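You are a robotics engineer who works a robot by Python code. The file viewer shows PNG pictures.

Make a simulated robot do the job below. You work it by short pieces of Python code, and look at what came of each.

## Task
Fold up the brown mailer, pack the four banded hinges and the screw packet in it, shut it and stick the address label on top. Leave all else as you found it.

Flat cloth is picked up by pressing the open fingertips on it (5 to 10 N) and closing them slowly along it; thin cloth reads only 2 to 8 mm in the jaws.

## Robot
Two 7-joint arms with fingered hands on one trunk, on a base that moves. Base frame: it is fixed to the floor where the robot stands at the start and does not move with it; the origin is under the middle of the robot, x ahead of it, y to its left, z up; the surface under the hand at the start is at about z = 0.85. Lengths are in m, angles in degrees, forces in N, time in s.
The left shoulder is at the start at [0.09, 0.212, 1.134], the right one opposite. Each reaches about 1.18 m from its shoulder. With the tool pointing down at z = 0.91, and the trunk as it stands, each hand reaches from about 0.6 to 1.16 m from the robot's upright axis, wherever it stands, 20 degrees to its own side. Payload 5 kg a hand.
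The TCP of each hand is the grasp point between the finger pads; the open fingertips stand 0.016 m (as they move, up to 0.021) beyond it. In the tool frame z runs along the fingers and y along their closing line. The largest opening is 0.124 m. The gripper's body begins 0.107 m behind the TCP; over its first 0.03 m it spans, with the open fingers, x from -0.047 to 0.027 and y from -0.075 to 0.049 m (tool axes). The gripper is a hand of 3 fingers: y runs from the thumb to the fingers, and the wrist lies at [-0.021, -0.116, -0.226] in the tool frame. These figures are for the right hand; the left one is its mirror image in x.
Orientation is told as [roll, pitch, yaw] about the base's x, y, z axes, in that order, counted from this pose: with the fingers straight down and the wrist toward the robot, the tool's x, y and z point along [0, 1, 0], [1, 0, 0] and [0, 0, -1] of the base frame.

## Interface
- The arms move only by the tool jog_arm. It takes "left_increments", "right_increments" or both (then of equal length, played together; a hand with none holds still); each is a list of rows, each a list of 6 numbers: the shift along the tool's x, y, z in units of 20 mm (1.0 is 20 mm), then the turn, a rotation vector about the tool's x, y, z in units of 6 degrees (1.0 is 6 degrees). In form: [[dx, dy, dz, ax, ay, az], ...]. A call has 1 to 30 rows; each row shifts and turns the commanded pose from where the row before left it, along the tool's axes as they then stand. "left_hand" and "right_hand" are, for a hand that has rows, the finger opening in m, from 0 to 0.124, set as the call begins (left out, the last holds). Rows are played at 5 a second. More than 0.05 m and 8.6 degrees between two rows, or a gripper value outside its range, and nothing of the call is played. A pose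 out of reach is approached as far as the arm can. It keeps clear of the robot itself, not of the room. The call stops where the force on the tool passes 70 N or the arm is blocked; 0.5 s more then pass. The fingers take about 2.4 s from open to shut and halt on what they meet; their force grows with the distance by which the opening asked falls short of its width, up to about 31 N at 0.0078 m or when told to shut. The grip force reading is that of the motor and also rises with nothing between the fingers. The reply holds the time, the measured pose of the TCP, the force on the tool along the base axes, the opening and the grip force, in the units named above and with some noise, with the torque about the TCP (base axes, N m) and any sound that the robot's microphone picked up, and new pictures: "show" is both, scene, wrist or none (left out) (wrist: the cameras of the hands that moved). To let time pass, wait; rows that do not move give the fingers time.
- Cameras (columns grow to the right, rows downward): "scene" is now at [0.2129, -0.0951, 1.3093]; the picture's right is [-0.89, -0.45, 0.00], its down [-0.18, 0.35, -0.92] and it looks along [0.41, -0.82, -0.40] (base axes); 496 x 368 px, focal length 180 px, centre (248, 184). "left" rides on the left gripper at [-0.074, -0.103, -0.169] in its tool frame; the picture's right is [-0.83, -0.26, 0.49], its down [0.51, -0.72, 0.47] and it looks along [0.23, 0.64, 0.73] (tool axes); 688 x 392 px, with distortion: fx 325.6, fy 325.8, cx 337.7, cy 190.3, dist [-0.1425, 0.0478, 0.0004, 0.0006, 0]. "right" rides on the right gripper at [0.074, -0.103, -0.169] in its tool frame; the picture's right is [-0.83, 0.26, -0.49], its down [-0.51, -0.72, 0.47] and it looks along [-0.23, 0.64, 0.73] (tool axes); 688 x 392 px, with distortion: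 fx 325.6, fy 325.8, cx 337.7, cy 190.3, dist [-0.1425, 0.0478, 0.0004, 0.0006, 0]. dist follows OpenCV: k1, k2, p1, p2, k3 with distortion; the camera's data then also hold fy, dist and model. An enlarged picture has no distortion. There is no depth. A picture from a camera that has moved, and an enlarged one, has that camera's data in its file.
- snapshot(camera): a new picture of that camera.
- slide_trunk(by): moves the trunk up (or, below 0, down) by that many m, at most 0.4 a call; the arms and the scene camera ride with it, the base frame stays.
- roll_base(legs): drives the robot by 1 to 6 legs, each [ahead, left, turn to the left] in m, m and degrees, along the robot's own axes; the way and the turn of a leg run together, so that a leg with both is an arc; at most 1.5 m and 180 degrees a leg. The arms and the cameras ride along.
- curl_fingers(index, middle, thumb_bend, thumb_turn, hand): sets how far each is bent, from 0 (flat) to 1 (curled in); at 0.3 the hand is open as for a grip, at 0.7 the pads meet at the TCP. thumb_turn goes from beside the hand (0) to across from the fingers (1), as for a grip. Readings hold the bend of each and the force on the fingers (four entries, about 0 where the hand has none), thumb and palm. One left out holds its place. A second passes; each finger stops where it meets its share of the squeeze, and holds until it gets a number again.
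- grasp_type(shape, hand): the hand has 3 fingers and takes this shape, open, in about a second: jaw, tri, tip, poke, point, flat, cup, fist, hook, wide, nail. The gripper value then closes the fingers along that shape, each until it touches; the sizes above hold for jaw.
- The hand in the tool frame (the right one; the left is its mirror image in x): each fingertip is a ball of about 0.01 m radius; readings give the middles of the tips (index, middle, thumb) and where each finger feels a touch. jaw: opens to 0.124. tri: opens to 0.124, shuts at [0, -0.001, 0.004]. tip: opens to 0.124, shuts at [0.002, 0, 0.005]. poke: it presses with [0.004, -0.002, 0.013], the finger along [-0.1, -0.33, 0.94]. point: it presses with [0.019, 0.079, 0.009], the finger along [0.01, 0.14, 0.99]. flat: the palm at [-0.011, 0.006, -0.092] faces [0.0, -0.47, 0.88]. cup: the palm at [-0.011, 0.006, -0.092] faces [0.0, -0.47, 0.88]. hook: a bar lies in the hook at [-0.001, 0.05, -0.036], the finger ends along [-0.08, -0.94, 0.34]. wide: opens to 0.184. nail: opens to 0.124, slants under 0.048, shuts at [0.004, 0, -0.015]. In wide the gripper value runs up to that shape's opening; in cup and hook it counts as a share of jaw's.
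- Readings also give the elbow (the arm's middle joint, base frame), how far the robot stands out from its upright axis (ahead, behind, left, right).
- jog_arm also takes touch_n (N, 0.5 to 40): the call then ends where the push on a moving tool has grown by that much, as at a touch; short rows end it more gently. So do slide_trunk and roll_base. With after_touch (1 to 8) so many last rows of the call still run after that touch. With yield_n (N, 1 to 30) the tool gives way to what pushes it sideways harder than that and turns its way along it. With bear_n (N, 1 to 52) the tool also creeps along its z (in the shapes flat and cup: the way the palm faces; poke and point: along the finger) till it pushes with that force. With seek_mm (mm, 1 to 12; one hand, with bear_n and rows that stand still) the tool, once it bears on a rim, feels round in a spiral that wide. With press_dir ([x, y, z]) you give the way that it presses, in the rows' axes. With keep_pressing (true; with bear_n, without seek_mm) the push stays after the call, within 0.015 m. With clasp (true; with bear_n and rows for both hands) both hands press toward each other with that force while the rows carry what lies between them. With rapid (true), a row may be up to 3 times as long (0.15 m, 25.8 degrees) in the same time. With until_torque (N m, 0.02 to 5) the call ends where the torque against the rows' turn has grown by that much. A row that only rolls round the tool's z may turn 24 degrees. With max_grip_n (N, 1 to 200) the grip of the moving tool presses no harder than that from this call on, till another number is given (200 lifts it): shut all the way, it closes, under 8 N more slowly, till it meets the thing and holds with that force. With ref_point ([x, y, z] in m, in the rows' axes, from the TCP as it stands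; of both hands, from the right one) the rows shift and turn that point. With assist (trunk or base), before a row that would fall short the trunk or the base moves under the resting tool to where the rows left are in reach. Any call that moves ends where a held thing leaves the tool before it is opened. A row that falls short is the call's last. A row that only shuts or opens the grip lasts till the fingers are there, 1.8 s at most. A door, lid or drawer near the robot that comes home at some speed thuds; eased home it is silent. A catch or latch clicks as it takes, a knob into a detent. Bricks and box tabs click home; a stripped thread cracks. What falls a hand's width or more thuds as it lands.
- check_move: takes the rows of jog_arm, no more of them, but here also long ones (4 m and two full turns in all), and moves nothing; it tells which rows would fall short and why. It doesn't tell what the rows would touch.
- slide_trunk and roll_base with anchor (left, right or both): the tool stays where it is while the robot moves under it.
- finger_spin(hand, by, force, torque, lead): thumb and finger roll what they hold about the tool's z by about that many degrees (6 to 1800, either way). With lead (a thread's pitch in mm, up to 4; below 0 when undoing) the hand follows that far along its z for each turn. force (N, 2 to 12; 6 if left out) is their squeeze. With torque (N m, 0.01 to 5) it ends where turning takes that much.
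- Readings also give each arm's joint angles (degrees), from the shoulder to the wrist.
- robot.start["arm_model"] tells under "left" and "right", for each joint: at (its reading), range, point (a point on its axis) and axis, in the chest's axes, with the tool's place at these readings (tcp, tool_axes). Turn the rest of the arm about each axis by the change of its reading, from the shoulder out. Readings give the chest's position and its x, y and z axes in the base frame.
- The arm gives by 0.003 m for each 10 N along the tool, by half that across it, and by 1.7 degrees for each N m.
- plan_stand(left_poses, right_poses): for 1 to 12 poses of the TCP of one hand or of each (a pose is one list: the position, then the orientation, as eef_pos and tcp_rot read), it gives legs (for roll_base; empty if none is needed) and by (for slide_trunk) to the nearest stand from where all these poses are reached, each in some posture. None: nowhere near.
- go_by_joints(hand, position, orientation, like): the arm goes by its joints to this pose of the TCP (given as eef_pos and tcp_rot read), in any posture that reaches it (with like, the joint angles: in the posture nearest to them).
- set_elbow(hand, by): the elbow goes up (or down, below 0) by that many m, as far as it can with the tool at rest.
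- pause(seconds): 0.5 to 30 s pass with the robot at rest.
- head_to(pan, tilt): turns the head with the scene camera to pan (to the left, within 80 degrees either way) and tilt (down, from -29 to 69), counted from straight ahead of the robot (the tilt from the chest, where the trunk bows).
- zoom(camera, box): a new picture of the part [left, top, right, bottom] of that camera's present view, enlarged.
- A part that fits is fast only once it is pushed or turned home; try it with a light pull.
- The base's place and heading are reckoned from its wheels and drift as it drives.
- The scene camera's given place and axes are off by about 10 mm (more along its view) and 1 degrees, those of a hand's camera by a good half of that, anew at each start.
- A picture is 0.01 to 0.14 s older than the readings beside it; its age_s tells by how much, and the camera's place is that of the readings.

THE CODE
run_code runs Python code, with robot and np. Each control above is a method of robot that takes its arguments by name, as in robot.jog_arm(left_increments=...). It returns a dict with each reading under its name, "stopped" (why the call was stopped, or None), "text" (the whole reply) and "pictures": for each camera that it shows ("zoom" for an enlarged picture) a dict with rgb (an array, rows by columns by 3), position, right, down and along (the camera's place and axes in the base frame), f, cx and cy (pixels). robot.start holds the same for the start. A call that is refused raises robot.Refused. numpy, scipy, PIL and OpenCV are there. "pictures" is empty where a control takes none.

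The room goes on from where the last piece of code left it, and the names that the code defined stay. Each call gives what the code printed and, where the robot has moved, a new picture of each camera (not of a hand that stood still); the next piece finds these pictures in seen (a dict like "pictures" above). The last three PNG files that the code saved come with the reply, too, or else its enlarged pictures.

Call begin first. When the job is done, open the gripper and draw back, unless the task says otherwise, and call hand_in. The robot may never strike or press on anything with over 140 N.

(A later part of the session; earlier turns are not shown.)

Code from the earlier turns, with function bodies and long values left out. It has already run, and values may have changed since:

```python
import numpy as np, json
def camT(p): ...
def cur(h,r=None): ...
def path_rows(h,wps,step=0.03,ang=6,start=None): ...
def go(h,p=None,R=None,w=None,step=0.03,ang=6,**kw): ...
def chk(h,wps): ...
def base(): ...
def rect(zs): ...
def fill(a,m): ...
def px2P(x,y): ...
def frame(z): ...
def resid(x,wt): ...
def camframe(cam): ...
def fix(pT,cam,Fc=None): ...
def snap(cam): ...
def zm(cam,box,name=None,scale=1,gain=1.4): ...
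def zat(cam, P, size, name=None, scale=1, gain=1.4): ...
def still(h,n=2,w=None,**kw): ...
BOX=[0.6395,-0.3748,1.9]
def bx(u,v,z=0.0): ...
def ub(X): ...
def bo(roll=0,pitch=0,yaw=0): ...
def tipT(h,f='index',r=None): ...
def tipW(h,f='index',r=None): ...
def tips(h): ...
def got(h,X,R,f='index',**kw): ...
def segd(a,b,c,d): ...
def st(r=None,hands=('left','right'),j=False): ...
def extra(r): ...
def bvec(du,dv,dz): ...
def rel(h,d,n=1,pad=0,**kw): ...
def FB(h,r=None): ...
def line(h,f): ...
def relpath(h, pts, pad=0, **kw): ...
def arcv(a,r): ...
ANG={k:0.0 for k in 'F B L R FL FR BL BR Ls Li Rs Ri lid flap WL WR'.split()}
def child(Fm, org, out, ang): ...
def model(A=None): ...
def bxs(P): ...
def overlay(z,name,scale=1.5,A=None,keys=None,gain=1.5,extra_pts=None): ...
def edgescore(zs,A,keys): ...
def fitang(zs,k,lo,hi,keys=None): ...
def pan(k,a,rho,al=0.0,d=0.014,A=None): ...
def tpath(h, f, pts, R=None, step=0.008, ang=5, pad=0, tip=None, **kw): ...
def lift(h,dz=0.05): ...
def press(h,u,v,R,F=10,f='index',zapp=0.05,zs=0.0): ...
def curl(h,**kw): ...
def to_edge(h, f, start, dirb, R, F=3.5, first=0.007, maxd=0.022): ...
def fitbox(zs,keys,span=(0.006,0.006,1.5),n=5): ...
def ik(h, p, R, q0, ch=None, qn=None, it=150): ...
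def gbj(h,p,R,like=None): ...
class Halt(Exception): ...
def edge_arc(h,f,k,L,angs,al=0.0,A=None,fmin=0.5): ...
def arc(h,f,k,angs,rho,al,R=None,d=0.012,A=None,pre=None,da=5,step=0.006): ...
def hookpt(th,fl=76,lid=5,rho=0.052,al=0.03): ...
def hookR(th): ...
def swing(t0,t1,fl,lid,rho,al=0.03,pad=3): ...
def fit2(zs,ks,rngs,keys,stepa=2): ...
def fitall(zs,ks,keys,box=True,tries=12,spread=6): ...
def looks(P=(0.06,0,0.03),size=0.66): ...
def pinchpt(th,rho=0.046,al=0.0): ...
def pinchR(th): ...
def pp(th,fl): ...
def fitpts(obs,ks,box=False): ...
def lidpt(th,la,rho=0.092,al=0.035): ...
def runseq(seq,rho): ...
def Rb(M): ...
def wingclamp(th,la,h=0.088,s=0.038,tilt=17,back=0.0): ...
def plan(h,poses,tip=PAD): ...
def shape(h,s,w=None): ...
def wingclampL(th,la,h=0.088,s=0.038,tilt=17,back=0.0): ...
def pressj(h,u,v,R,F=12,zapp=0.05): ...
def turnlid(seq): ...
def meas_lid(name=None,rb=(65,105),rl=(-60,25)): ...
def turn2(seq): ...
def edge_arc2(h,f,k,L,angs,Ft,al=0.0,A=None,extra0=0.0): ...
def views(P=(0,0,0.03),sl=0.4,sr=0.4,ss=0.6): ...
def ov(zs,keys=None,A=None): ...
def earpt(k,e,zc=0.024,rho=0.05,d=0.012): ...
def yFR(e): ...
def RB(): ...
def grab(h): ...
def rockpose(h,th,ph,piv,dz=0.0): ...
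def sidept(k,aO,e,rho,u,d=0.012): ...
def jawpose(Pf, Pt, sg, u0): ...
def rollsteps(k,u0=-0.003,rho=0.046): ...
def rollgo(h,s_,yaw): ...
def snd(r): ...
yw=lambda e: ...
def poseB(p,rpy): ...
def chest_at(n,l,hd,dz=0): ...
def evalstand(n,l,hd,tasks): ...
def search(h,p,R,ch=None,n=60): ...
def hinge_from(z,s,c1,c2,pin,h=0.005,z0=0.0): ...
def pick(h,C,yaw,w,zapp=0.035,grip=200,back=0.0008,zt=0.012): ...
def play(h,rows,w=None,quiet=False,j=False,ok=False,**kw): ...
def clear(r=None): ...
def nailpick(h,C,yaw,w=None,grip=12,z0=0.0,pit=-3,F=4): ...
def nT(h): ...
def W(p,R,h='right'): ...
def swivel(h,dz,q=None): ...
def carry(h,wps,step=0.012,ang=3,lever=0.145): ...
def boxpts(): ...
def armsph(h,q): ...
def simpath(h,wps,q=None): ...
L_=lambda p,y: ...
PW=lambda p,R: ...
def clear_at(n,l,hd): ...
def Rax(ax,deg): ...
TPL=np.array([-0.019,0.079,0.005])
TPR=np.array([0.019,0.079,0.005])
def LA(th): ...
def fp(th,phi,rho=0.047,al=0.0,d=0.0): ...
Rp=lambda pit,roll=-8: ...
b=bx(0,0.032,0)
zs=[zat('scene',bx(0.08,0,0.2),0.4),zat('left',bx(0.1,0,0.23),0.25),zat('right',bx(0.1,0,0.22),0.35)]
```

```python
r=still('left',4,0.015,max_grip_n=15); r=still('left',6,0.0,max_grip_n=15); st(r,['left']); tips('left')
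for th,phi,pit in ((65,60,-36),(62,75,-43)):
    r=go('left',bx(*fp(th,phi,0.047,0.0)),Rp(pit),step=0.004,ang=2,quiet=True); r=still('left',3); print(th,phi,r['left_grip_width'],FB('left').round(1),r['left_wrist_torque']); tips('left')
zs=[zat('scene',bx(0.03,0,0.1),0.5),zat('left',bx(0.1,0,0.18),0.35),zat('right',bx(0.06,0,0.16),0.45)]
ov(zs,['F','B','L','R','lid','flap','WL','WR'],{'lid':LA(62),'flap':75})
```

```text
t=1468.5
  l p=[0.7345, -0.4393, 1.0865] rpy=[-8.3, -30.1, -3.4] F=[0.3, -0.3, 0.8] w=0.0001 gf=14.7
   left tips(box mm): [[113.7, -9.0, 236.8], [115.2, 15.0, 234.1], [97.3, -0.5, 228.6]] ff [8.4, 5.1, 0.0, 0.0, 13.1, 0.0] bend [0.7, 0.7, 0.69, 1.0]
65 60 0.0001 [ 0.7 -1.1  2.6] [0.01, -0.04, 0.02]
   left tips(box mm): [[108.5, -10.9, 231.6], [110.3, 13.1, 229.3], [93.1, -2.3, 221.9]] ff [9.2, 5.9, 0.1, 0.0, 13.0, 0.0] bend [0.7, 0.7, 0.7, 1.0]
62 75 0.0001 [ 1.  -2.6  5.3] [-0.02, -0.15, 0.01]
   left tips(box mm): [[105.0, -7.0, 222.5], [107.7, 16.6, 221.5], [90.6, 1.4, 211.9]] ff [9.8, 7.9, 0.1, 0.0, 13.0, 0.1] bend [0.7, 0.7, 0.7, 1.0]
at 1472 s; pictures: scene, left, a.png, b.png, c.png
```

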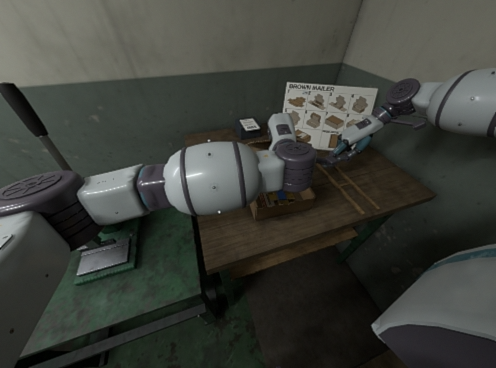

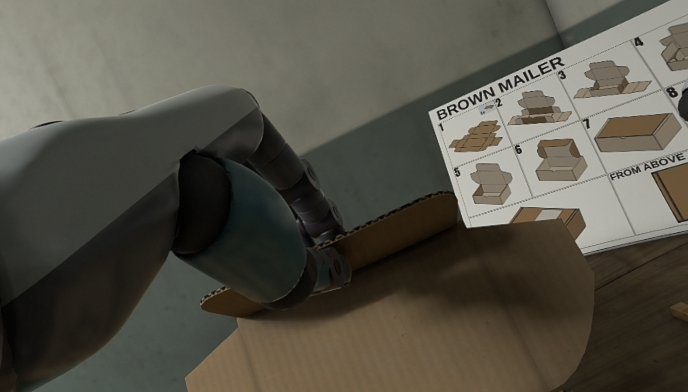

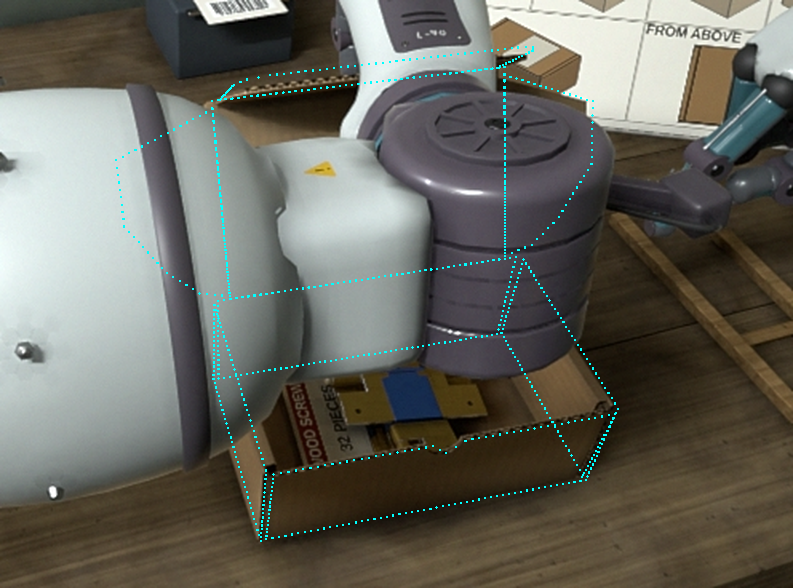

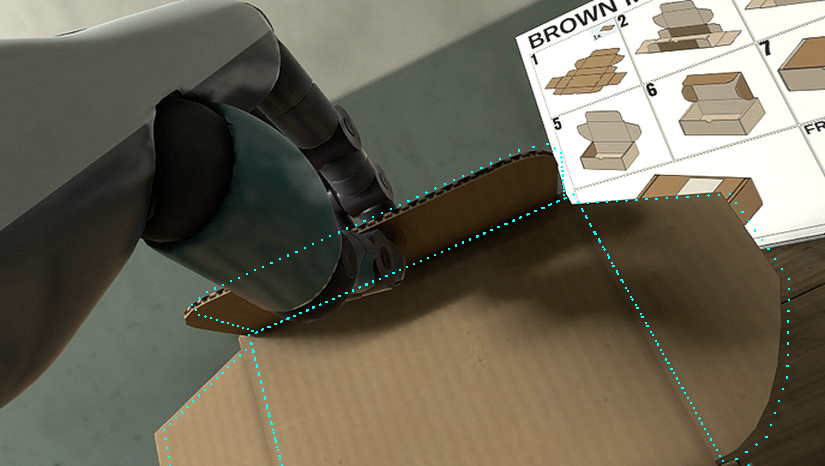

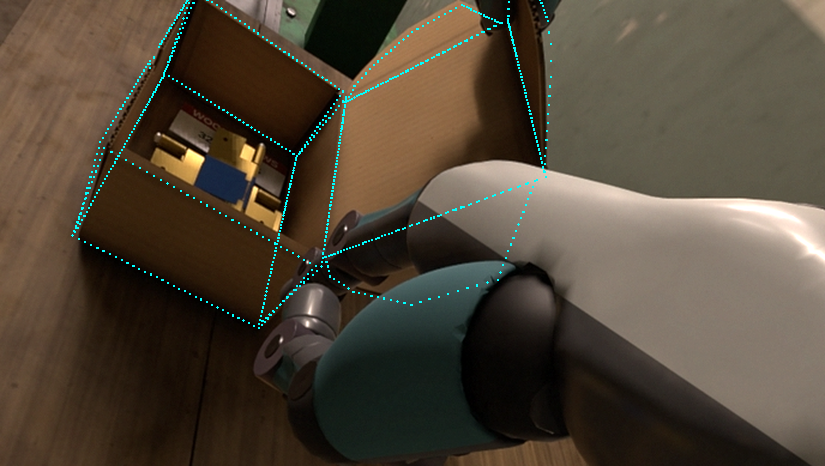

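```python
for th,phi,pit in ((60,87,-50),(58,97,-56)):
    r=go('left',bx(*fp(th,phi,0.047,-0.001)),Rp(pit),step=0.003,ang=1.5,quiet=True); r=still('left',3); print(th,phi,r['left_grip_width'],FB('left').round(1),r['left_wrist_torque'],clear()); tips('left')
zs=[zat('left',bx(0.1,0,0.18),0.35),zat('right',bx(0.06,0,0.16),0.45)]
A={'lid':LA(58),'flap':97}
overlay(zs[0],'a.png',1.2,A=A,keys=['lid','flap','WL','WR']); overlay(zs[1],'b.png',1.2,A=A,keys=['F','B','L','R','lid','flap','WL','WR']); st(j=True)
```

```text
60 87 0.0001 [0.7 2.2 4.7] [-0.02, -0.08, 0.03] {'lever': 0.266, 'press': 0.249, 'shelf': 0.144, 'elbz': 0.358, 'wall': 0.259}
   left tips(box mm): [[106.7, -8.8, 216.4], [109.4, 14.8, 215.8], [93.4, 1.3, 203.2]] ff [10.4, 7.1, 0.0, 0.0, 12.8, 0.1] bend [0.7, 0.7, 0.7, 1.0]
58 97 0.0001 [1.7 2.7 6.3] [0.02, -0.17, 0.02] {'lever': 0.275, 'press': 0.256, 'shelf': 0.143, 'elbz': 0.316, 'wall': 0.259}
   left tips(box mm): [[104.6, -9.3, 208.3], [107.4, 14.3, 208.0], [92.8, 0.8, 193.9]] ff [10.9, 8.8, 0.0, 0.0, 13.3, 0.0] bend [0.7, 0.7, 0.7, 1.0]
t=1476.1
  l p=[0.7261, -0.439, 1.0543] rpy=[-7.8, -56.1, -3.8] F=[1.1, 2.4, 5.4] w=0.0001 gf=14.6 el=[0.48, 0.07, 1.06] j=[91.0, -3.0, -92.0, 104.0, -27.0, -83.0, 89.0] ff=[10.9, 8.8, 0.0, 0.0, 13.3, 0.0]
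  r p=[0.6613, -0.7004, 0.9675] rpy=[-0.2, -0.2, 78.4] F=[0.3, 0.3, -0.7] w=0.0000 gf=0.1 el=[0.23, -0.85, 1.3] j=[67.0, 99.0, -56.0, 94.0, 134.0, -66.0, -83.0] ff=[0.0, 0.0, 0.0, 0.0, 0.0, 0.1]
  clear {'lever': 0.275, 'press': 0.256, 'shelf': 0.143, 'elbz': 0.316, 'wall': 0.259}
at 1476 s; pictures: scene, left, a.png, b.png
```

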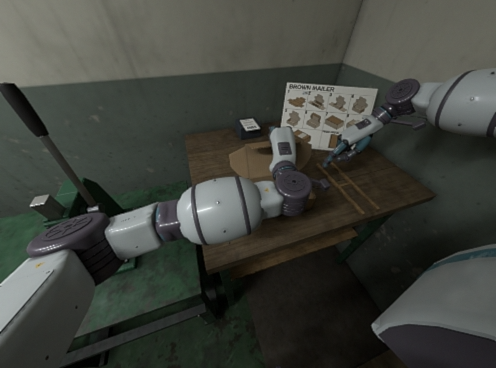

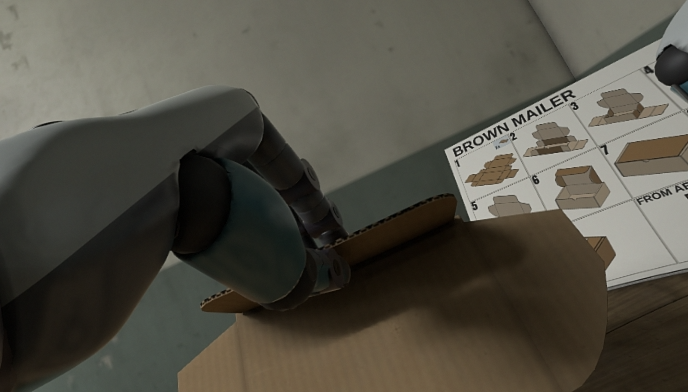

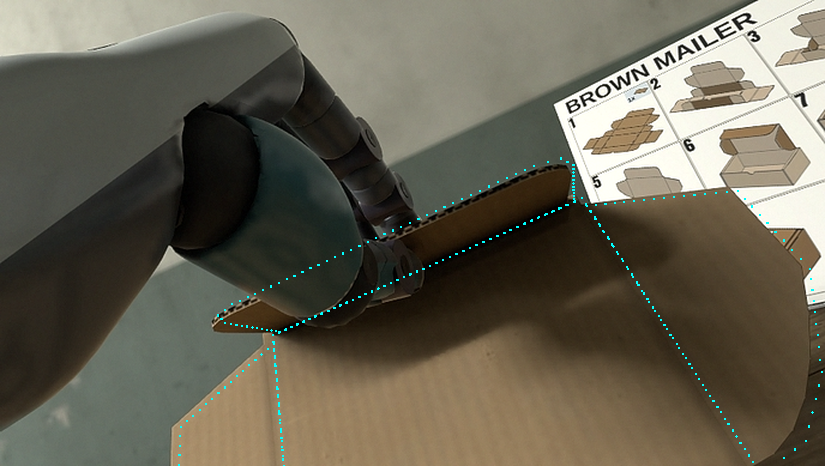

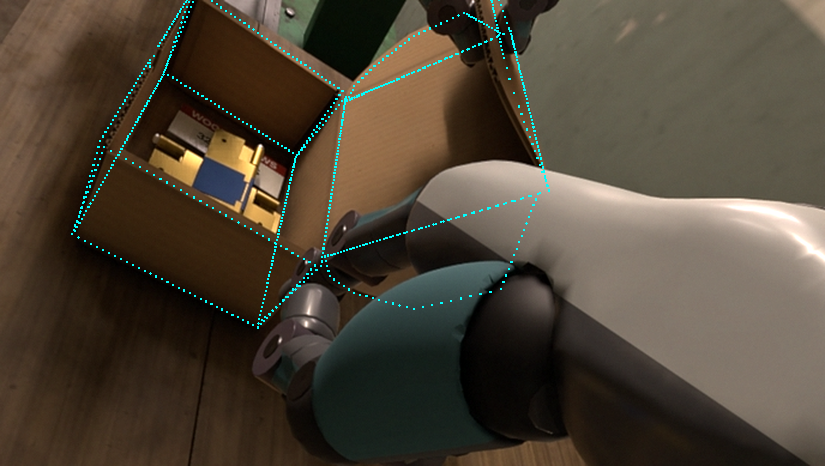

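```python
tips('right')
RR=Rax(bvec(0,1,0),15)@bo(0,-10,86)
r=tpath('right','index',[[0.05,-0.215,0.135],[0.08,-0.215,0.15]],[cur('right')[1],RR],step=0.012,ang=3); print(clear())
for th,phi,pit in ((60,86,-52),(70,76,-51),(84,70,-56)):
    r=go('left',bx(*fp(th,phi,0.047,-0.001)),Rp(pit),step=0.005,ang=2,quiet=True); r=still('left',3); print(th,phi,r['left_grip_width'],FB('left').round(1),r['left_wrist_torque'],clear())
ANG.update({'lid':LA(84),'flap':70})
r=tpath('right','index',[[0.105,-0.2,0.15],[0.105,-0.15,0.15]],RR,step=0.01,ang=3,touch_n=3); st(j=True)
zs=[zat('scene',bx(0.03,-0.05,0.12),0.5),zat('left',bx(0.07,-0.08,0.16),0.4),zat('right',bx(0.06,-0.08,0.15),0.45)]
ov(zs,['F','B','L','R','lid','flap','WL','WR'])
```

```text
right tips(box mm): [[40.7, -186.6, 118.8], [60.9, -276.5, 187.2], [31.3, -225.4, 151.1]] ff [0.0, 0.0, 0.0, 0.0, 0.0, 0.1] bend [0.28, 1.0, 1.0, 0.86]
   r index [81.9, -216.3, 149.8] F [-0.4, 0.2, 0.1] ff [0.0, 0.0, 0.0, 0.0, 0.1, 0.1] touch None 
{'lever': 0.274, 'press': 0.255, 'shelf': 0.183, 'elbz': 0.314, 'wall': 0.228}
60 86 0.0001 [1.1 0.9 3.3] [0.01, -0.08, 0.02] {'lever': 0.274, 'press': 0.255, 'shelf': 0.182, 'elbz': 0.32, 'wall': 0.228}
70 76 0.0001 [1.1 0.6 3.2] [-0.01, -0.11, 0.01] {'lever': 0.274, 'press': 0.256, 'shelf': 0.182, 'elbz': 0.321, 'wall': 0.227}
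84 70 0.0001 [0.7 2.3 1.2] [0.01, -0.07, -0.02] {'lever': 0.276, 'press': 0.258, 'shelf': 0.181, 'elbz': 0.31, 'wall': 0.227}
   r index [105.9, -148.8, 150.5] F [-0.3, -0.3, -0.6] ff [0.1, 0.0, 0.1, 0.0, 0.0, 0.0] touch None 
t=1488.5
  l p=[0.6728, -0.4375, 1.0758] rpy=[-7.9, -55.7, -4.2] F=[1.3, 2.1, 1.4] w=0.0001 gf=14.7 el=[0.47, 0.07, 1.05] j=[90.0, -3.0, -92.0, 112.0, -27.0, -90.0, 86.0] ff=[8.8, 6.2, 0.0, 0.0, 13.5, 0.1]
  r p=[0.7304, -0.665, 0.9832] rpy=[15.2, -8.4, 79.9] F=[-0.3, -0.3, -0.6] w=0.0000 gf=0.0 el=[0.34, -0.81, 1.2] j=[72.0, 79.0, -47.0, 72.0, 131.0, -91.0, -73.0] ff=[0.1, 0.0, 0.1, 0.0, 0.0, 0.0]
  clear {'lever': 0.276, 'press': 0.258, 'shelf': 0.19, 'elbz': 0.31, 'wall': 0.27}
at 1488 s; pictures: scene, right, left, a.png, b.png, c.png
```

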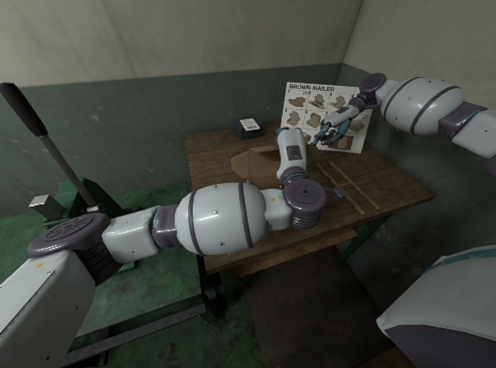

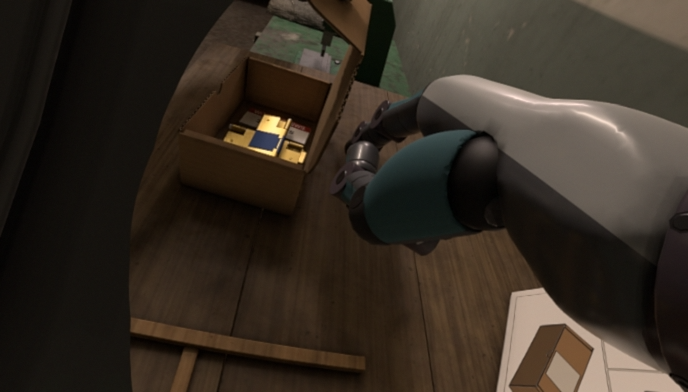

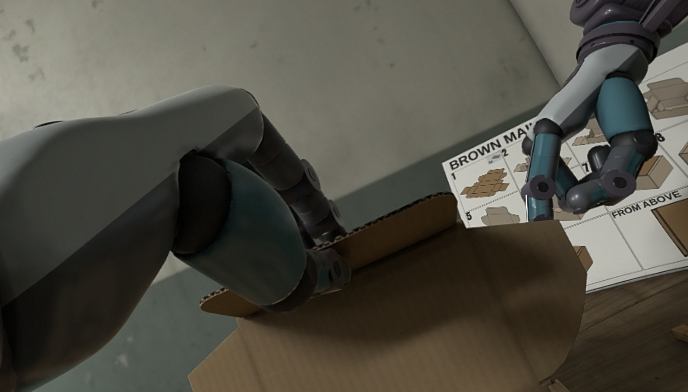

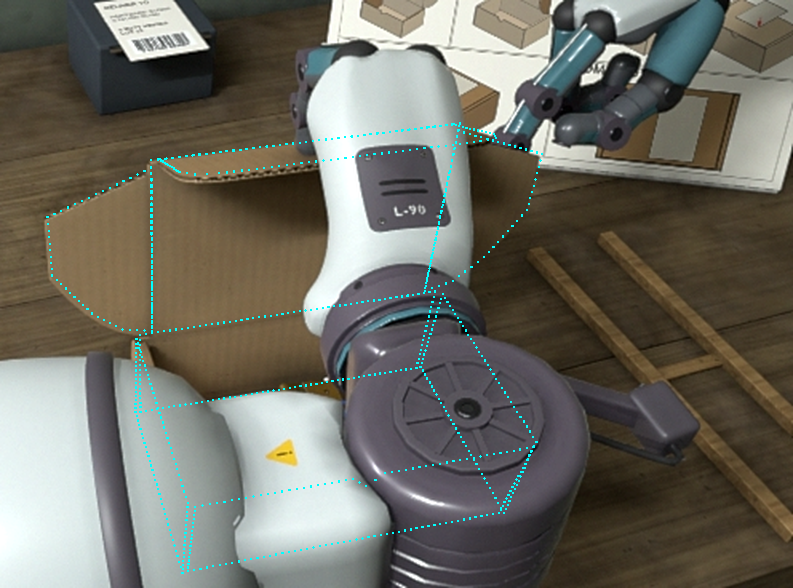

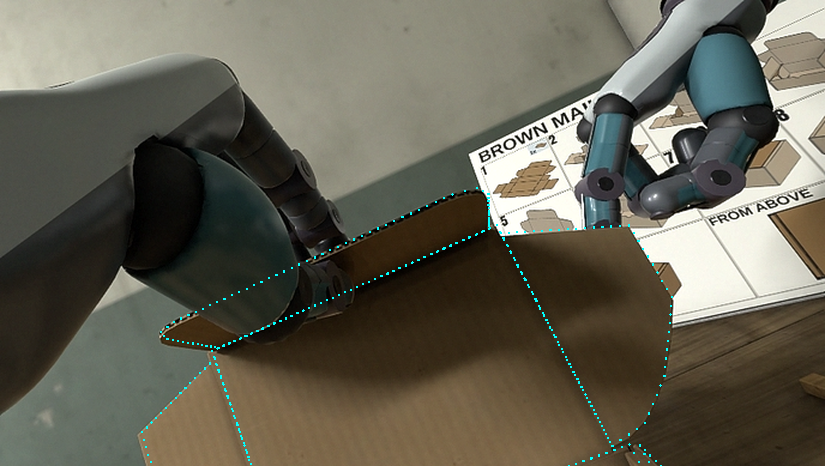

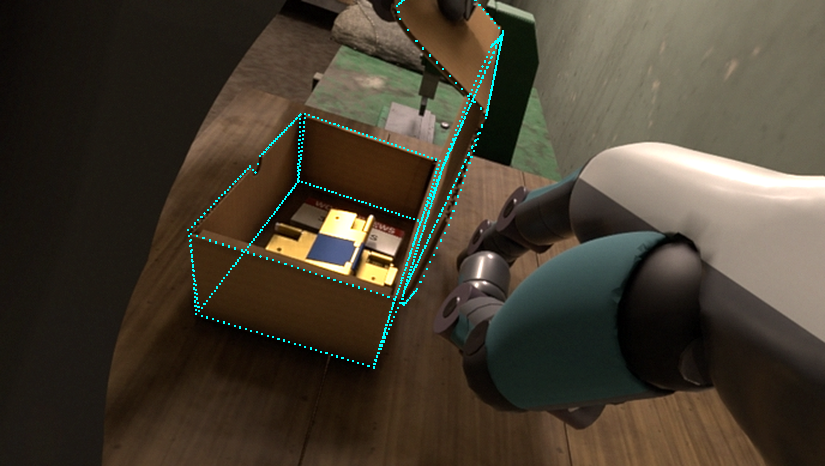

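```python
r=arc('right','index','WR',[0,30,60,92],0.05,0.075,RR,d=0.011,da=6,step=0.005); st(j=True)
zs=[zat('scene',bx(0.03,-0.05,0.12),0.5),zat('left',bx(0.07,-0.08,0.14),0.4),zat('right',bx(0.06,-0.08,0.15),0.45)]
ov(zs,['F','B','L','R','lid','flap','WL','WR'],{'WR':92})
```

```text
r index [62.1, -147.3, 149.3] F [1.6, -0.8, -0.3] ff [2.4, 0.0, 0.0, 0.0, 0.1, 0.0] touch [[0.0252, 0.0837, 0.0078], None, None] 
   r index [48.4, -129.6, 155.0] F [2.1, -1.9, 0.6] ff [2.5, 0.0, 0.0, 0.0, 0.0, 0.1] touch [[0.026, 0.0844, 0.0073], None, None] 
   r index [26.9, -108.7, 153.3] F [1.2, -2.3, -0.3] ff [1.7, 0.0, 0.1, 0.0, 0.0, 0.1] touch [[0.0187, 0.0863, 0.0031], None, None] 
t=1496.9
  l p=[0.6732, -0.4367, 1.0755] rpy=[-7.9, -55.6, -4.3] F=[0.7, 0.8, 1.6] w=0.0001 gf=15.8 el=[0.47, 0.07, 1.05] j=[90.0, -3.0, -92.0, 112.0, -27.0, -89.0, 86.0] ff=[8.7, 6.8, 0.0, 0.1, 13.4, 0.0]
  r p=[0.654, -0.6195, 0.9861] rpy=[14.8, -8.4, 80.0] F=[0.3, -1.4, 0.2] w=0.1191 gf=0.1 el=[0.27, -0.84, 1.26] j=[64.0, 91.0, -49.0, 91.0, 139.0, -78.0, -73.0] ff=[1.7, 0.0, 0.1, 0.0, 0.0, 0.1]
  clear {'lever': 0.276, 'press': 0.258, 'shelf': 0.162, 'elbz': 0.31, 'wall': 0.273}
at 1497 s; pictures: scene, right, a.png, b.png, c.png
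```

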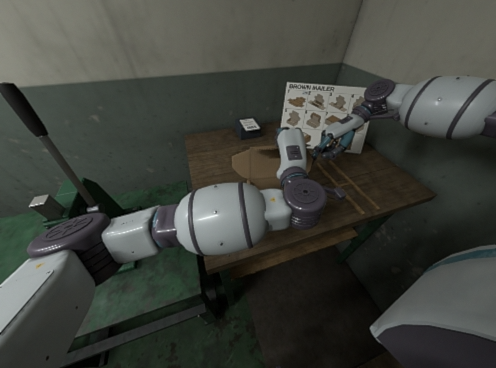

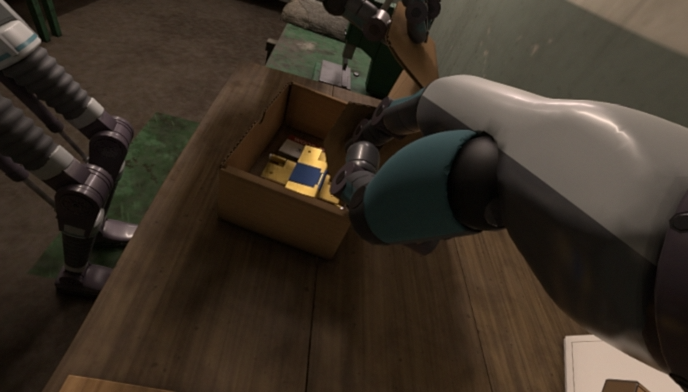

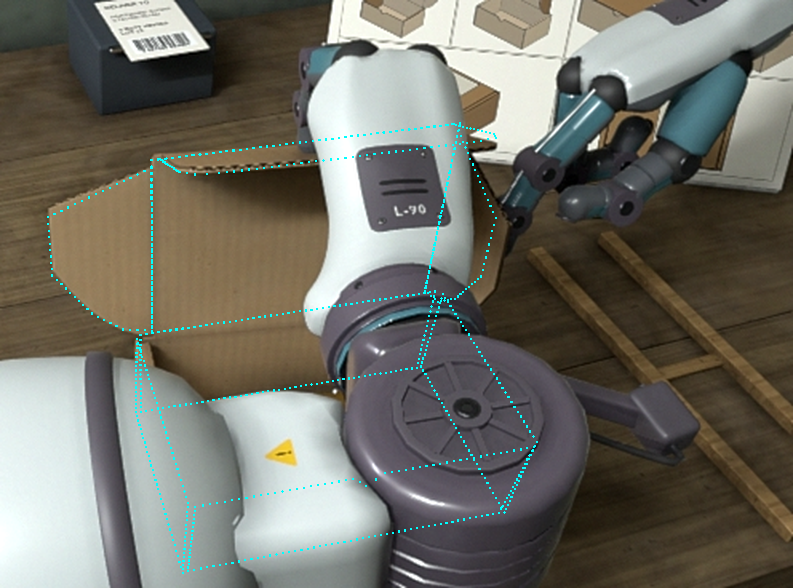

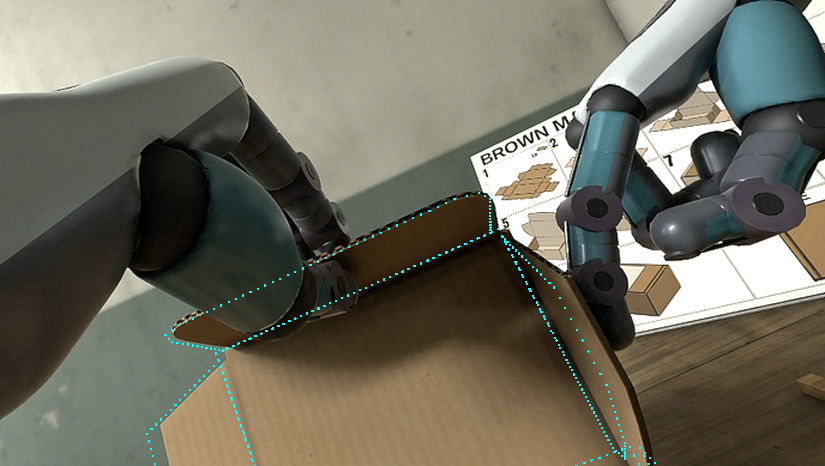

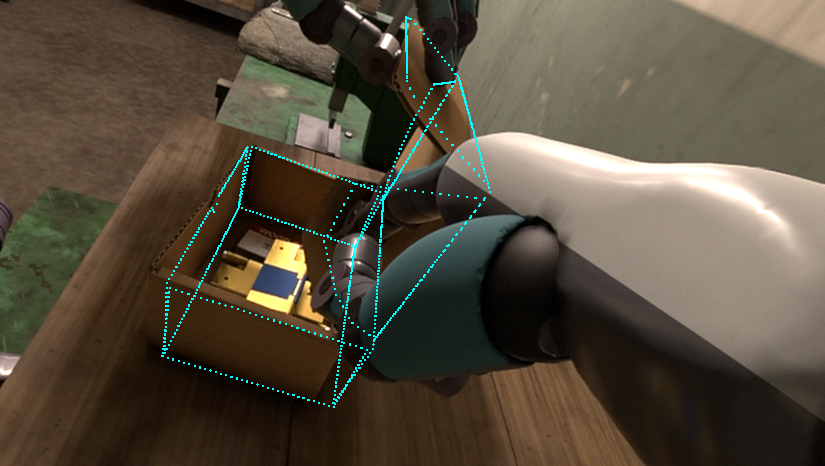

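```python
r=arc('right','index','WR',[88,55],0.05,0.075,RR,d=0.012,da=6,step=0.005)
r=tpath('right','index',[[0.03,-0.17,0.155],[0.0,-0.19,0.16]],RR,step=0.008)
zs=[zat('scene',bx(0.03,-0.05,0.12),0.5),zat('left',bx(0.07,-0.08,0.14),0.4),zat('right',bx(0.03,-0.03,0.1),0.45)]
fitbox(zs,['F','B','L','R','Ls','Rs'],span=(0.008,0.008,5.0),n=5)
fitang(zs,'lid',-12,10,['lid','WL']); fitang(zs,'flap',55,85); fitang(zs,'WR',30,75)
ov(zs,['F','B','L','R','lid','flap','WL','WR'])
```

```text
r index [45.2, -135.8, 153.2] F [-0.1, -0.1, 0.5] ff [0.1, 0.0, 0.1, 0.0, 0.1, 0.0] touch None 
   r index [1.4, -189.6, 162.0] F [-0.4, -0.8, -0.2] ff [0.0, 0.1, 0.0, 0.0, 0.1, 0.0] touch None 
BOX [0.622, -0.4328, -8.27]
lid -0.5
flap 85.0
WR 69.0
at 1501 s; pictures: scene, right, a.png, b.png, c.png
```

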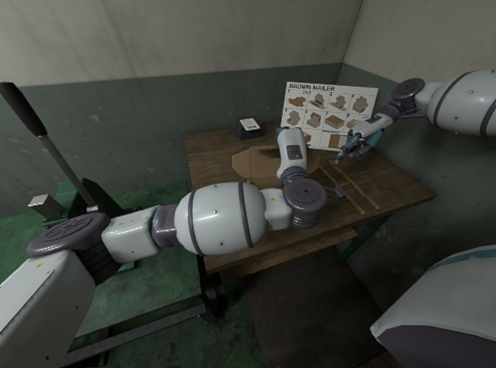

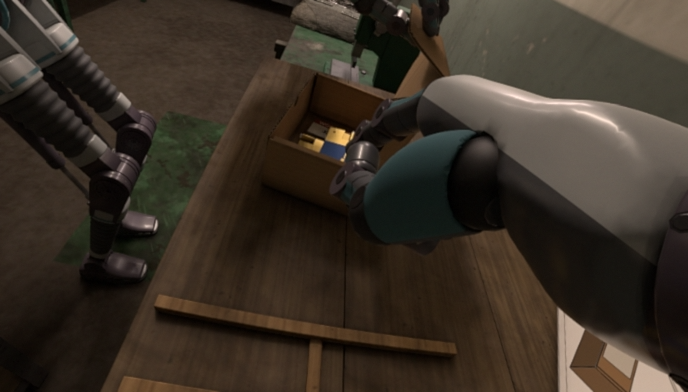

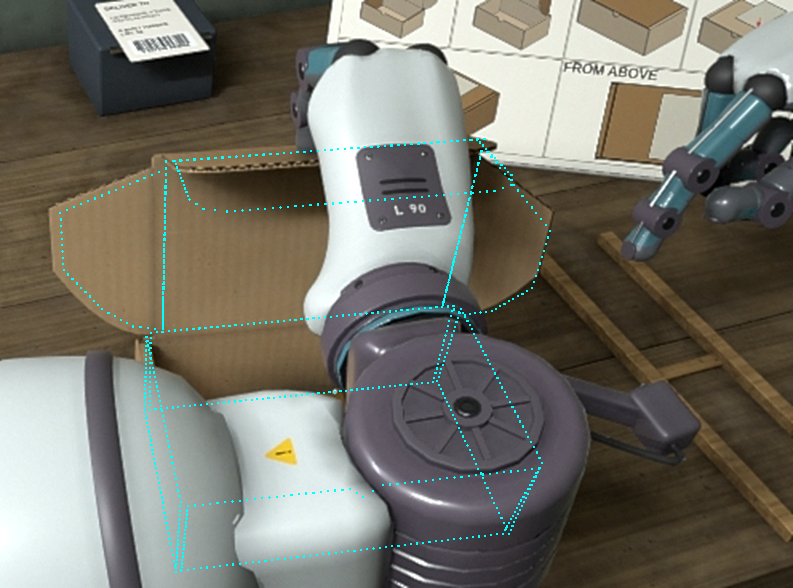

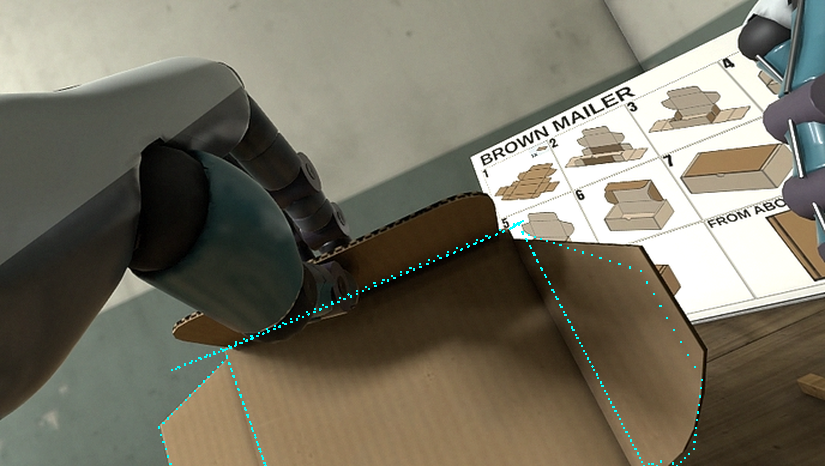

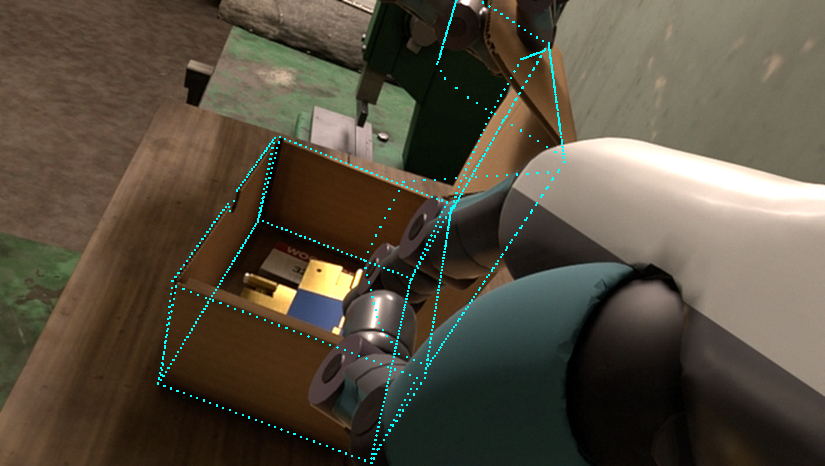

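```python
BOX[:]=[0.6245,-0.430,-7.0]; ANG.update({'lid':LA(84),'flap':70,'WR':55})
A={'lid':LA(70)}
for pit,yaw,lean in ((-10,-85,30),(-10,-70,32),(0,-70,30)):
    R=Rax(bvec(0,1,0),lean)@bo(0,pit,yaw); print(pit,yaw,lean,'finger dir',ub(bx(0,0,0)+R@np.array([-0.01,0.14,0.99])).round(2))
    q=simpath('left',[(bx(0.02,0.1,0.32),bo(0,-25,-25)),(bx(0.05,0.2,0.26)-R@TPL,R),(bx(0.15,0.15,0.23)-R@TPL,R),(bx(0.125,0.15,0.14)-R@TPL,R)]+[(bx(*pan('WL',a,0.05,-0.075,A=A))-R@TPL,R) for a in (0,95)])
print('close L'); R=Rax(bvec(0,1,0),10)@bo(0,-10,-85)
simpath('left',[(bx(-0.03,0.105,0.10)-R@TPL,R)],q)
print('right hold')
R=bo(0,0,90); simpath('right',[(bx(-0.02,-0.22,0.16),R),(bx(-0.02,-0.104,0.14),R),(bx(-0.02,-0.104,0.06),R)])
R=bo(0,-5,90); simpath('right',[(bx(-0.01,-0.104,0.12)-R@TPR,R),(bx(-0.01,-0.104,0.085)-R@TPR,R)])
```

```text
-10 -85 30 finger dir [-0.46 -0.31 -0.83]
[ 0.66 -0.33  0.32] [106.  13. -72. 121.  37. -75.  60.] e0.000 el [0.48 0.21 1.19] box 0.192(8) lev 0.182 {'lever': 0.271, 'press': 0.234, 'elbz': 0.439}
[ 0.71 -0.16  0.25] [104.  14. -67.  69. 122. -91. -34.] e0.000 el [0.48 0.22 1.17] box 0.233(8) lev 0.001 {'lever': 0.125, 'press': 0.202, 'elbz': 0.432}
[ 0.81 -0.22  0.22] [108.  -4. -69.  36. 120. -97. -48.] e0.000 el [0.52 0.07 1.2 ] box 0.215(8) lev 0.060 {'lever': 0.185, 'press': 0.273, 'elbz': 0.439}
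[ 0.78 -0.22  0.13] [101.   0. -71.  45. 118. -91. -49.] e0.000 el [0.5  0.11 1.14] box 0.158(8) lev 0.045 {'lever': 0.17, 'press': 0.222, 'elbz': 0.404}
[ 0.77 -0.22  0.13] [100.   3. -71.  50. 118. -90. -46.] e0.000 el [0.5  0.12 1.14] box 0.148(8) lev 0.040 {'lever': 0.165, 'press': 0.211, 'elbz': 0.397}
[ 0.7  -0.25  0.15] [ 98.   8. -71.  68. 117. -84. -35.] e0.000 el [0.49 0.17 1.12] box 0.102(8) lev 0.052 {'lever': 0.177, 'press': 0.198, 'elbz': 0.383}
-10 -70 32 finger dir [-0.42 -0.29 -0.86]
[ 0.66 -0.33  0.32] [106.  13. -72. 121.  37. -75.  60.] e0.000 el [0.48 0.21 1.19] box 0.192(8) lev 0.182 {'lever': 0.271, 'press': 0.234, 'elbz': 0.439}
[ 0.7  -0.16  0.26] [105.  19. -68.  80. 116. -85. -16.] e0.000 el [0.46 0.25 1.18] box 0.242(8) lev 0.015 {'lever': 0.137, 'press': 0.214, 'elbz': 0.439}
[ 0.79 -0.22  0.23] [107.   4. -69.  55. 114. -87. -27.] e0.000 el [0.51 0.14 1.19] box 0.211(8) lev 0.037 {'lever': 0.163, 'press': 0.237, 'elbz': 0.439}
[ 0.76 -0.22  0.14] [100.   8. -72.  61. 111. -82. -28.] e0.000 el [0.49 0.16 1.14] box 0.147(8) lev 0.030 {'lever': 0.155, 'press': 0.196, 'elbz': 0.399}
[ 0.75 -0.22  0.14] [100.   9. -72.  65. 111. -81. -26.] e0.000 el [0.49 0.18 1.14] box 0.140(8) lev 0.030 {'lever': 0.156, 'press': 0.191, 'elbz': 0.395}
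[ 0.68 -0.25  0.16] [ 99.  13. -72.  80. 110. -77. -15.] e0.000 el [0.47 0.2  1.13] box 0.108(8) lev 0.055 {'lever': 0.182, 'press': 0.195, 'elbz': 0.391}
0 -70 30 finger dir [-0.46 -0.13 -0.88]
[ 0.66 -0.33  0.32] [106.  13. -72. 121.  37. -75.  60.] e0.000 el [0.48 0.21 1.19] box 0.192(8) lev 0.182 {'lever': 0.271, 'press': 0.234, 'elbz': 0.439}
[ 0.7  -0.16  0.27] [109.  14. -70.  75. 114. -93. -17.] e0.000 el [0.48 0.22 1.21] box 0.243(8) lev 0.030 {'lever': 0.154, 'press': 0.238, 'elbz': 0.439}
[ 0.8  -0.22  0.24] [111.  -2. -72.  46. 112. -95. -30.] e0.000 el [0.52 0.09 1.23] box 0.221(8) lev 0.071 {'lever': 0.196, 'press': 0.283, 'elbz': 0.439}
[ 0.77 -0.22  0.15] [105.   3. -74.  55. 109. -89. -29.] e0.000 el [0.51 0.12 1.17] box 0.149(8) lev 0.057 {'lever': 0.181, 'press': 0.232, 'elbz': 0.432}
[ 0.76 -0.22  0.15] [104.   4. -74.  59. 109. -88. -27.] e0.000 el [0.5  0.14 1.17] box 0.141(8) lev 0.054 {'lever': 0.179, 'press': 0.224, 'elbz': 0.427}
[ 0.69 -0.25  0.17] [103.   8. -74.  74. 109. -85. -16.] e0.000 el [0.49 0.17 1.16] box 0.111(8) lev 0.073 {'lever': 0.196, 'press': 0.218, 'elbz': 0.422}
close L
[ 0.63 -0.24  0.09] [ 90.  20. -72.  96. 100. -67. -34.] e0.000 el [0.43 0.25 1.07] box 0.092(8) lev 0.085 {'lever': 0.208, 'press': 0.192, 'elbz': 0.328}
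right hold
[ 0.58 -0.65  0.16] [ 65. 110. -56. 110. 139. -61. -84.] e0.000 el [ 0.17 -0.84  1.37] box 0.150(8) lev 0.839 {'shelf': 0.116, 'wall': 0.27}
[ 0.59 -0.53  0.14] [ 60. 103. -47. 118. 128. -54. -66.] e0.000 el [ 0.22 -0.85  1.33] box 0.056(8) lev 0.723 {'shelf': 0.14, 'wall': 0.268}
[ 0.59 -0.53  0.06] [ 57.  99. -53. 117. 125. -48. -70.] e0.000 el [ 0.24 -0.85  1.3 ] box 0.009(8) lev 0.722 {'shelf': 0.148, 'wall': 0.268}
[ 0.61 -0.61  0.12] [ 64. 103. -57. 107. 140. -58. -85.] e0.000 el [ 0.21 -0.85  1.33] box 0.098(8) lev 0.813 {'shelf': 0.134, 'wall': 0.266}
[ 0.61 -0.61  0.08] [ 63. 102. -60. 106. 140. -56. -87.] e0.000 el [ 0.22 -0.85  1.32] box 0.082(8) lev 0.813 {'shelf': 0.138, 'wall': 0.265}
at 1501 s; pictures: none, as the robot has not moved
```

```python
p0=ub(cur('left')[0]); print(p0.round(4), fp(84,70,0.047))
v0=p0[1]
for th,phi,pit in ((77,66,-50),(70,64,-44)):
    r=go('left',bx(*fp(th,phi,0.047,v0)),Rp(pit),step=0.005,ang=2,quiet=True); r=still('left',3); print(th,phi,FB('left').round(1))
r=still('left',10,0.045); tips('left')
r=go('left',bx(*fp(70,64,0.125,v0)),Rp(-40),step=0.01,ang=3,quiet=True)
carry('left',[(bx(-0.04,0.16,0.30),bo(0,-25,-35)),(bx(-0.08,0.24,0.24),bo(0,-15,-60))],step=0.025,ang=5)
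zs=[zat('scene',bx(0.03,0,0.12),0.5),zat('left',bx(0.05,0,0.12),0.5),zat('right',bx(0.03,-0.03,0.1),0.45)]
ANG.update({'lid':LA(70),'flap':64,'WR':55})
fitbox(zs,['F','B','L','R','Ls','Rs'],span=(0.006,0.006,3.0),n=4)
fitang(zs,'lid',-25,0,['lid','WL']); fitang(zs,'flap',50,80); fitang(zs,'WR',30,75)
ov(zs,['F','B','L','R','lid','flap','WL','WR'])
```

```text
[ 0.0493 -0.0007  0.2263] [0.04376332 0.         0.22372138]
77 66 [ 0.2 -0.6  0.9]
70 64 [-0.  -1.7  0.4]
   left tips(box mm): [[108.6, -9.3, 248.2], [110.4, 14.8, 245.1], [60.2, -2.0, 204.2]] ff [0.0, 0.0, 0.0, 0.1, 0.0, 0.0] bend [0.55, 0.55, 0.56, 1.0]
[ 0.606 -0.267  0.302] 0.0445 0.0 None el [0.43 0.32 1.24] {'lever': 0.324, 'press': 0.309, 'shelf': 0.15, 'elbz': 0.439, 'wall': 0.235}
[ 0.571 -0.183  0.239] 0.0445 0.0 None el [0.35 0.39 1.26] {'lever': 0.302, 'press': 0.322, 'shelf': 0.149, 'elbz': 0.439, 'wall': 0.235}
BOX [0.6235, -0.4266, -8.16]
lid -11.0
flap 66.0
WR 59.5
at 1515 s; pictures: scene, left, a.png, b.png, c.png
```

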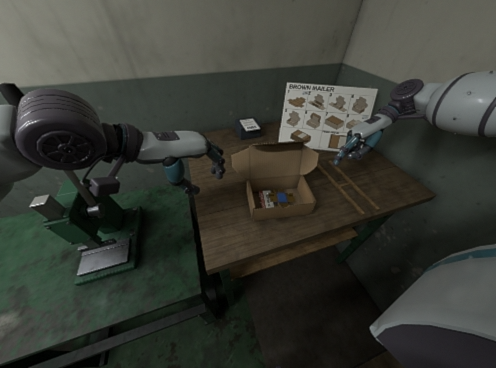

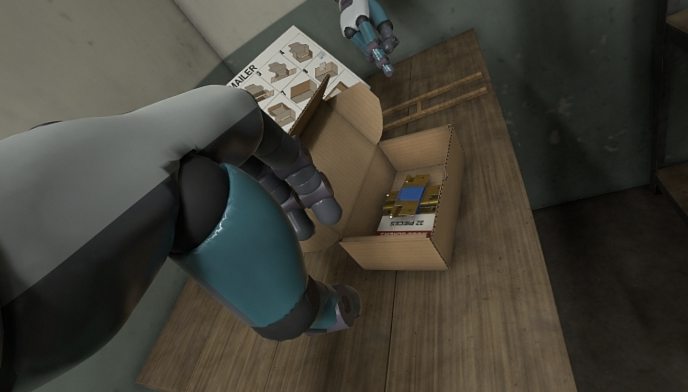

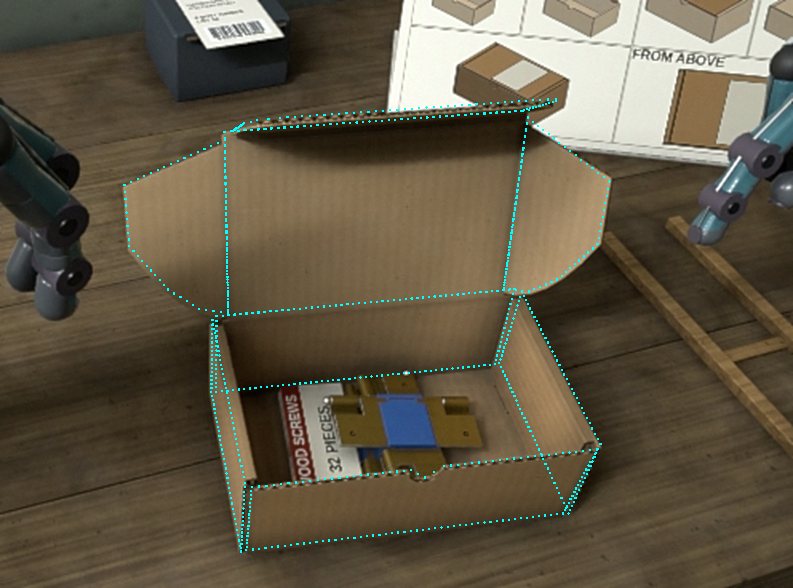

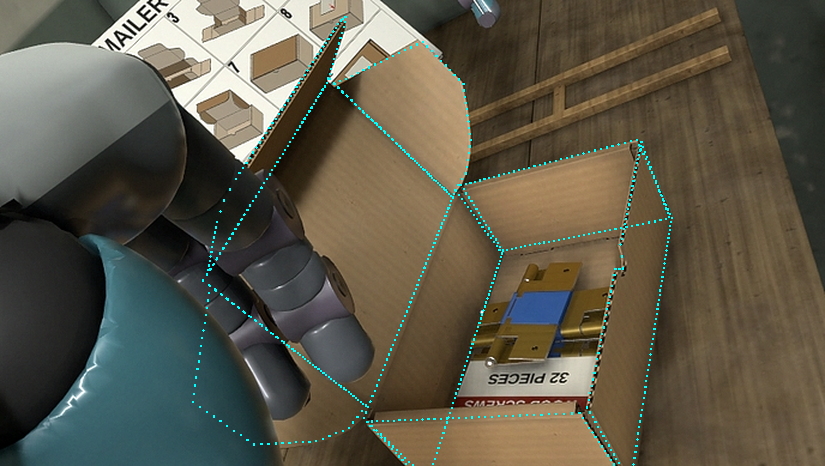

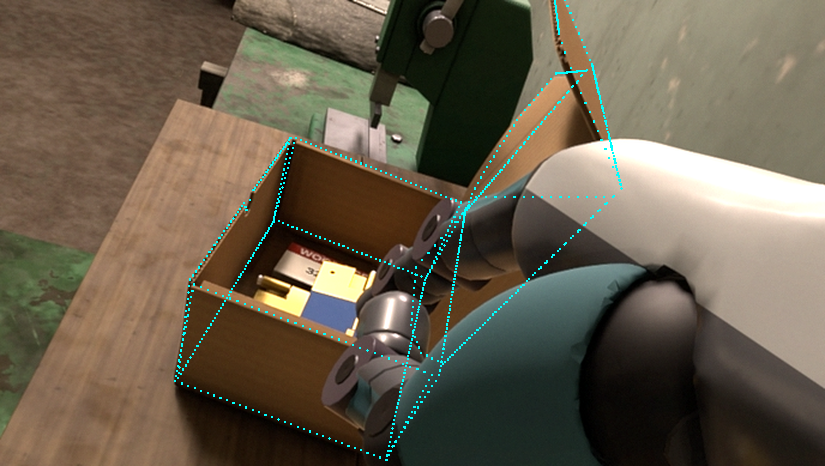

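```python
RH=Rax(bvec(0,1,0),3)@bo(0,-5,90)
r=tpath('right','index',[[-0.03,-0.16,0.14],[-0.025,-0.082,0.11]],RH,step=0.012,ang=3); print(clear())
r=tpath('right','index',[[-0.025,-0.082,0.064]],RH,step=0.008,touch_n=3); tips('right')
r=tpath('right','index',[[-0.025,-0.095,0.064]],RH,step=0.004,pad=2)
r=tpath('right','index',[[-0.03,-0.14,0.064]],RH,step=0.004,pad=2)
r=tpath('right','index',[[-0.03,-0.132,0.066],[-0.03,-0.132,0.11]],RH,step=0.008); print(clear())
b=bx(-0.003,-0.049,0); BOX[0],BOX[1]=float(b[0]),float(b[1]); BOX[2]+=2
shape('left','point')
zs=[zat('scene',bx(0.03,0,0.12),0.5),zat('left',bx(0.05,0,0.12),0.5),zat('right',bx(0.03,-0.03,0.1),0.45)]
fitbox(zs,['F','B','L','R','Ls','Rs','lid','WL'],span=(0.008,0.008,5.0),n=5)
ov(zs,['F','B','L','R','Rs','lid','flap','WL','WR'])
```

```text
r index [-24.8, -82.7, 107.0] F [0.3, -0.2, 0.1] ff [0.0, 0.1, 0.0, 0.0, 0.0, 0.1] touch None 
{'lever': 0.3, 'press': 0.321, 'shelf': 0.138, 'elbz': 0.478, 'wall': 0.266}
   r index [-24.4, -81.1, 66.1] F [0.4, -0.3, 0.4] ff [0.0, 0.0, 0.0, 0.0, 0.0, 0.1] touch None 
   right tips(box mm): [[-24.4, -81.1, 66.1], [10.8, -172.8, 124.6], [-26.5, -123.9, 93.7]] ff [0.0, 0.0, 0.0, 0.0, 0.0, 0.1] bend [0.29, 1.0, 1.0, 0.86]
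   r index [-26.5, -91.4, 64.7] F [0.3, 2.0, 1.3] ff [3.2, 0.1, 0.0, 0.0, 0.0, 0.0] touch [[0.0179, 0.0691, -0.0102], None, None] 
   r index [-31.8, -141.6, 63.3] F [0.2, 1.7, 0.6] ff [2.1, 0.0, 0.1, 0.0, 0.0, 0.1] touch [[0.0178, 0.0685, -0.0108], None, None] 
   r index [-26.7, -133.0, 109.8] F [-0.2, 0.7, -0.8] ff [0.1, 0.0, 0.0, 0.0, 0.1, 0.1] touch None 
{'lever': 0.3, 'press': 0.321, 'shelf': 0.13, 'elbz': 0.498, 'wall': 0.267}
BOX [0.605, -0.4731, -4.11]
at 1530 s; pictures: scene, right, left, a.png, b.png, c.png
```

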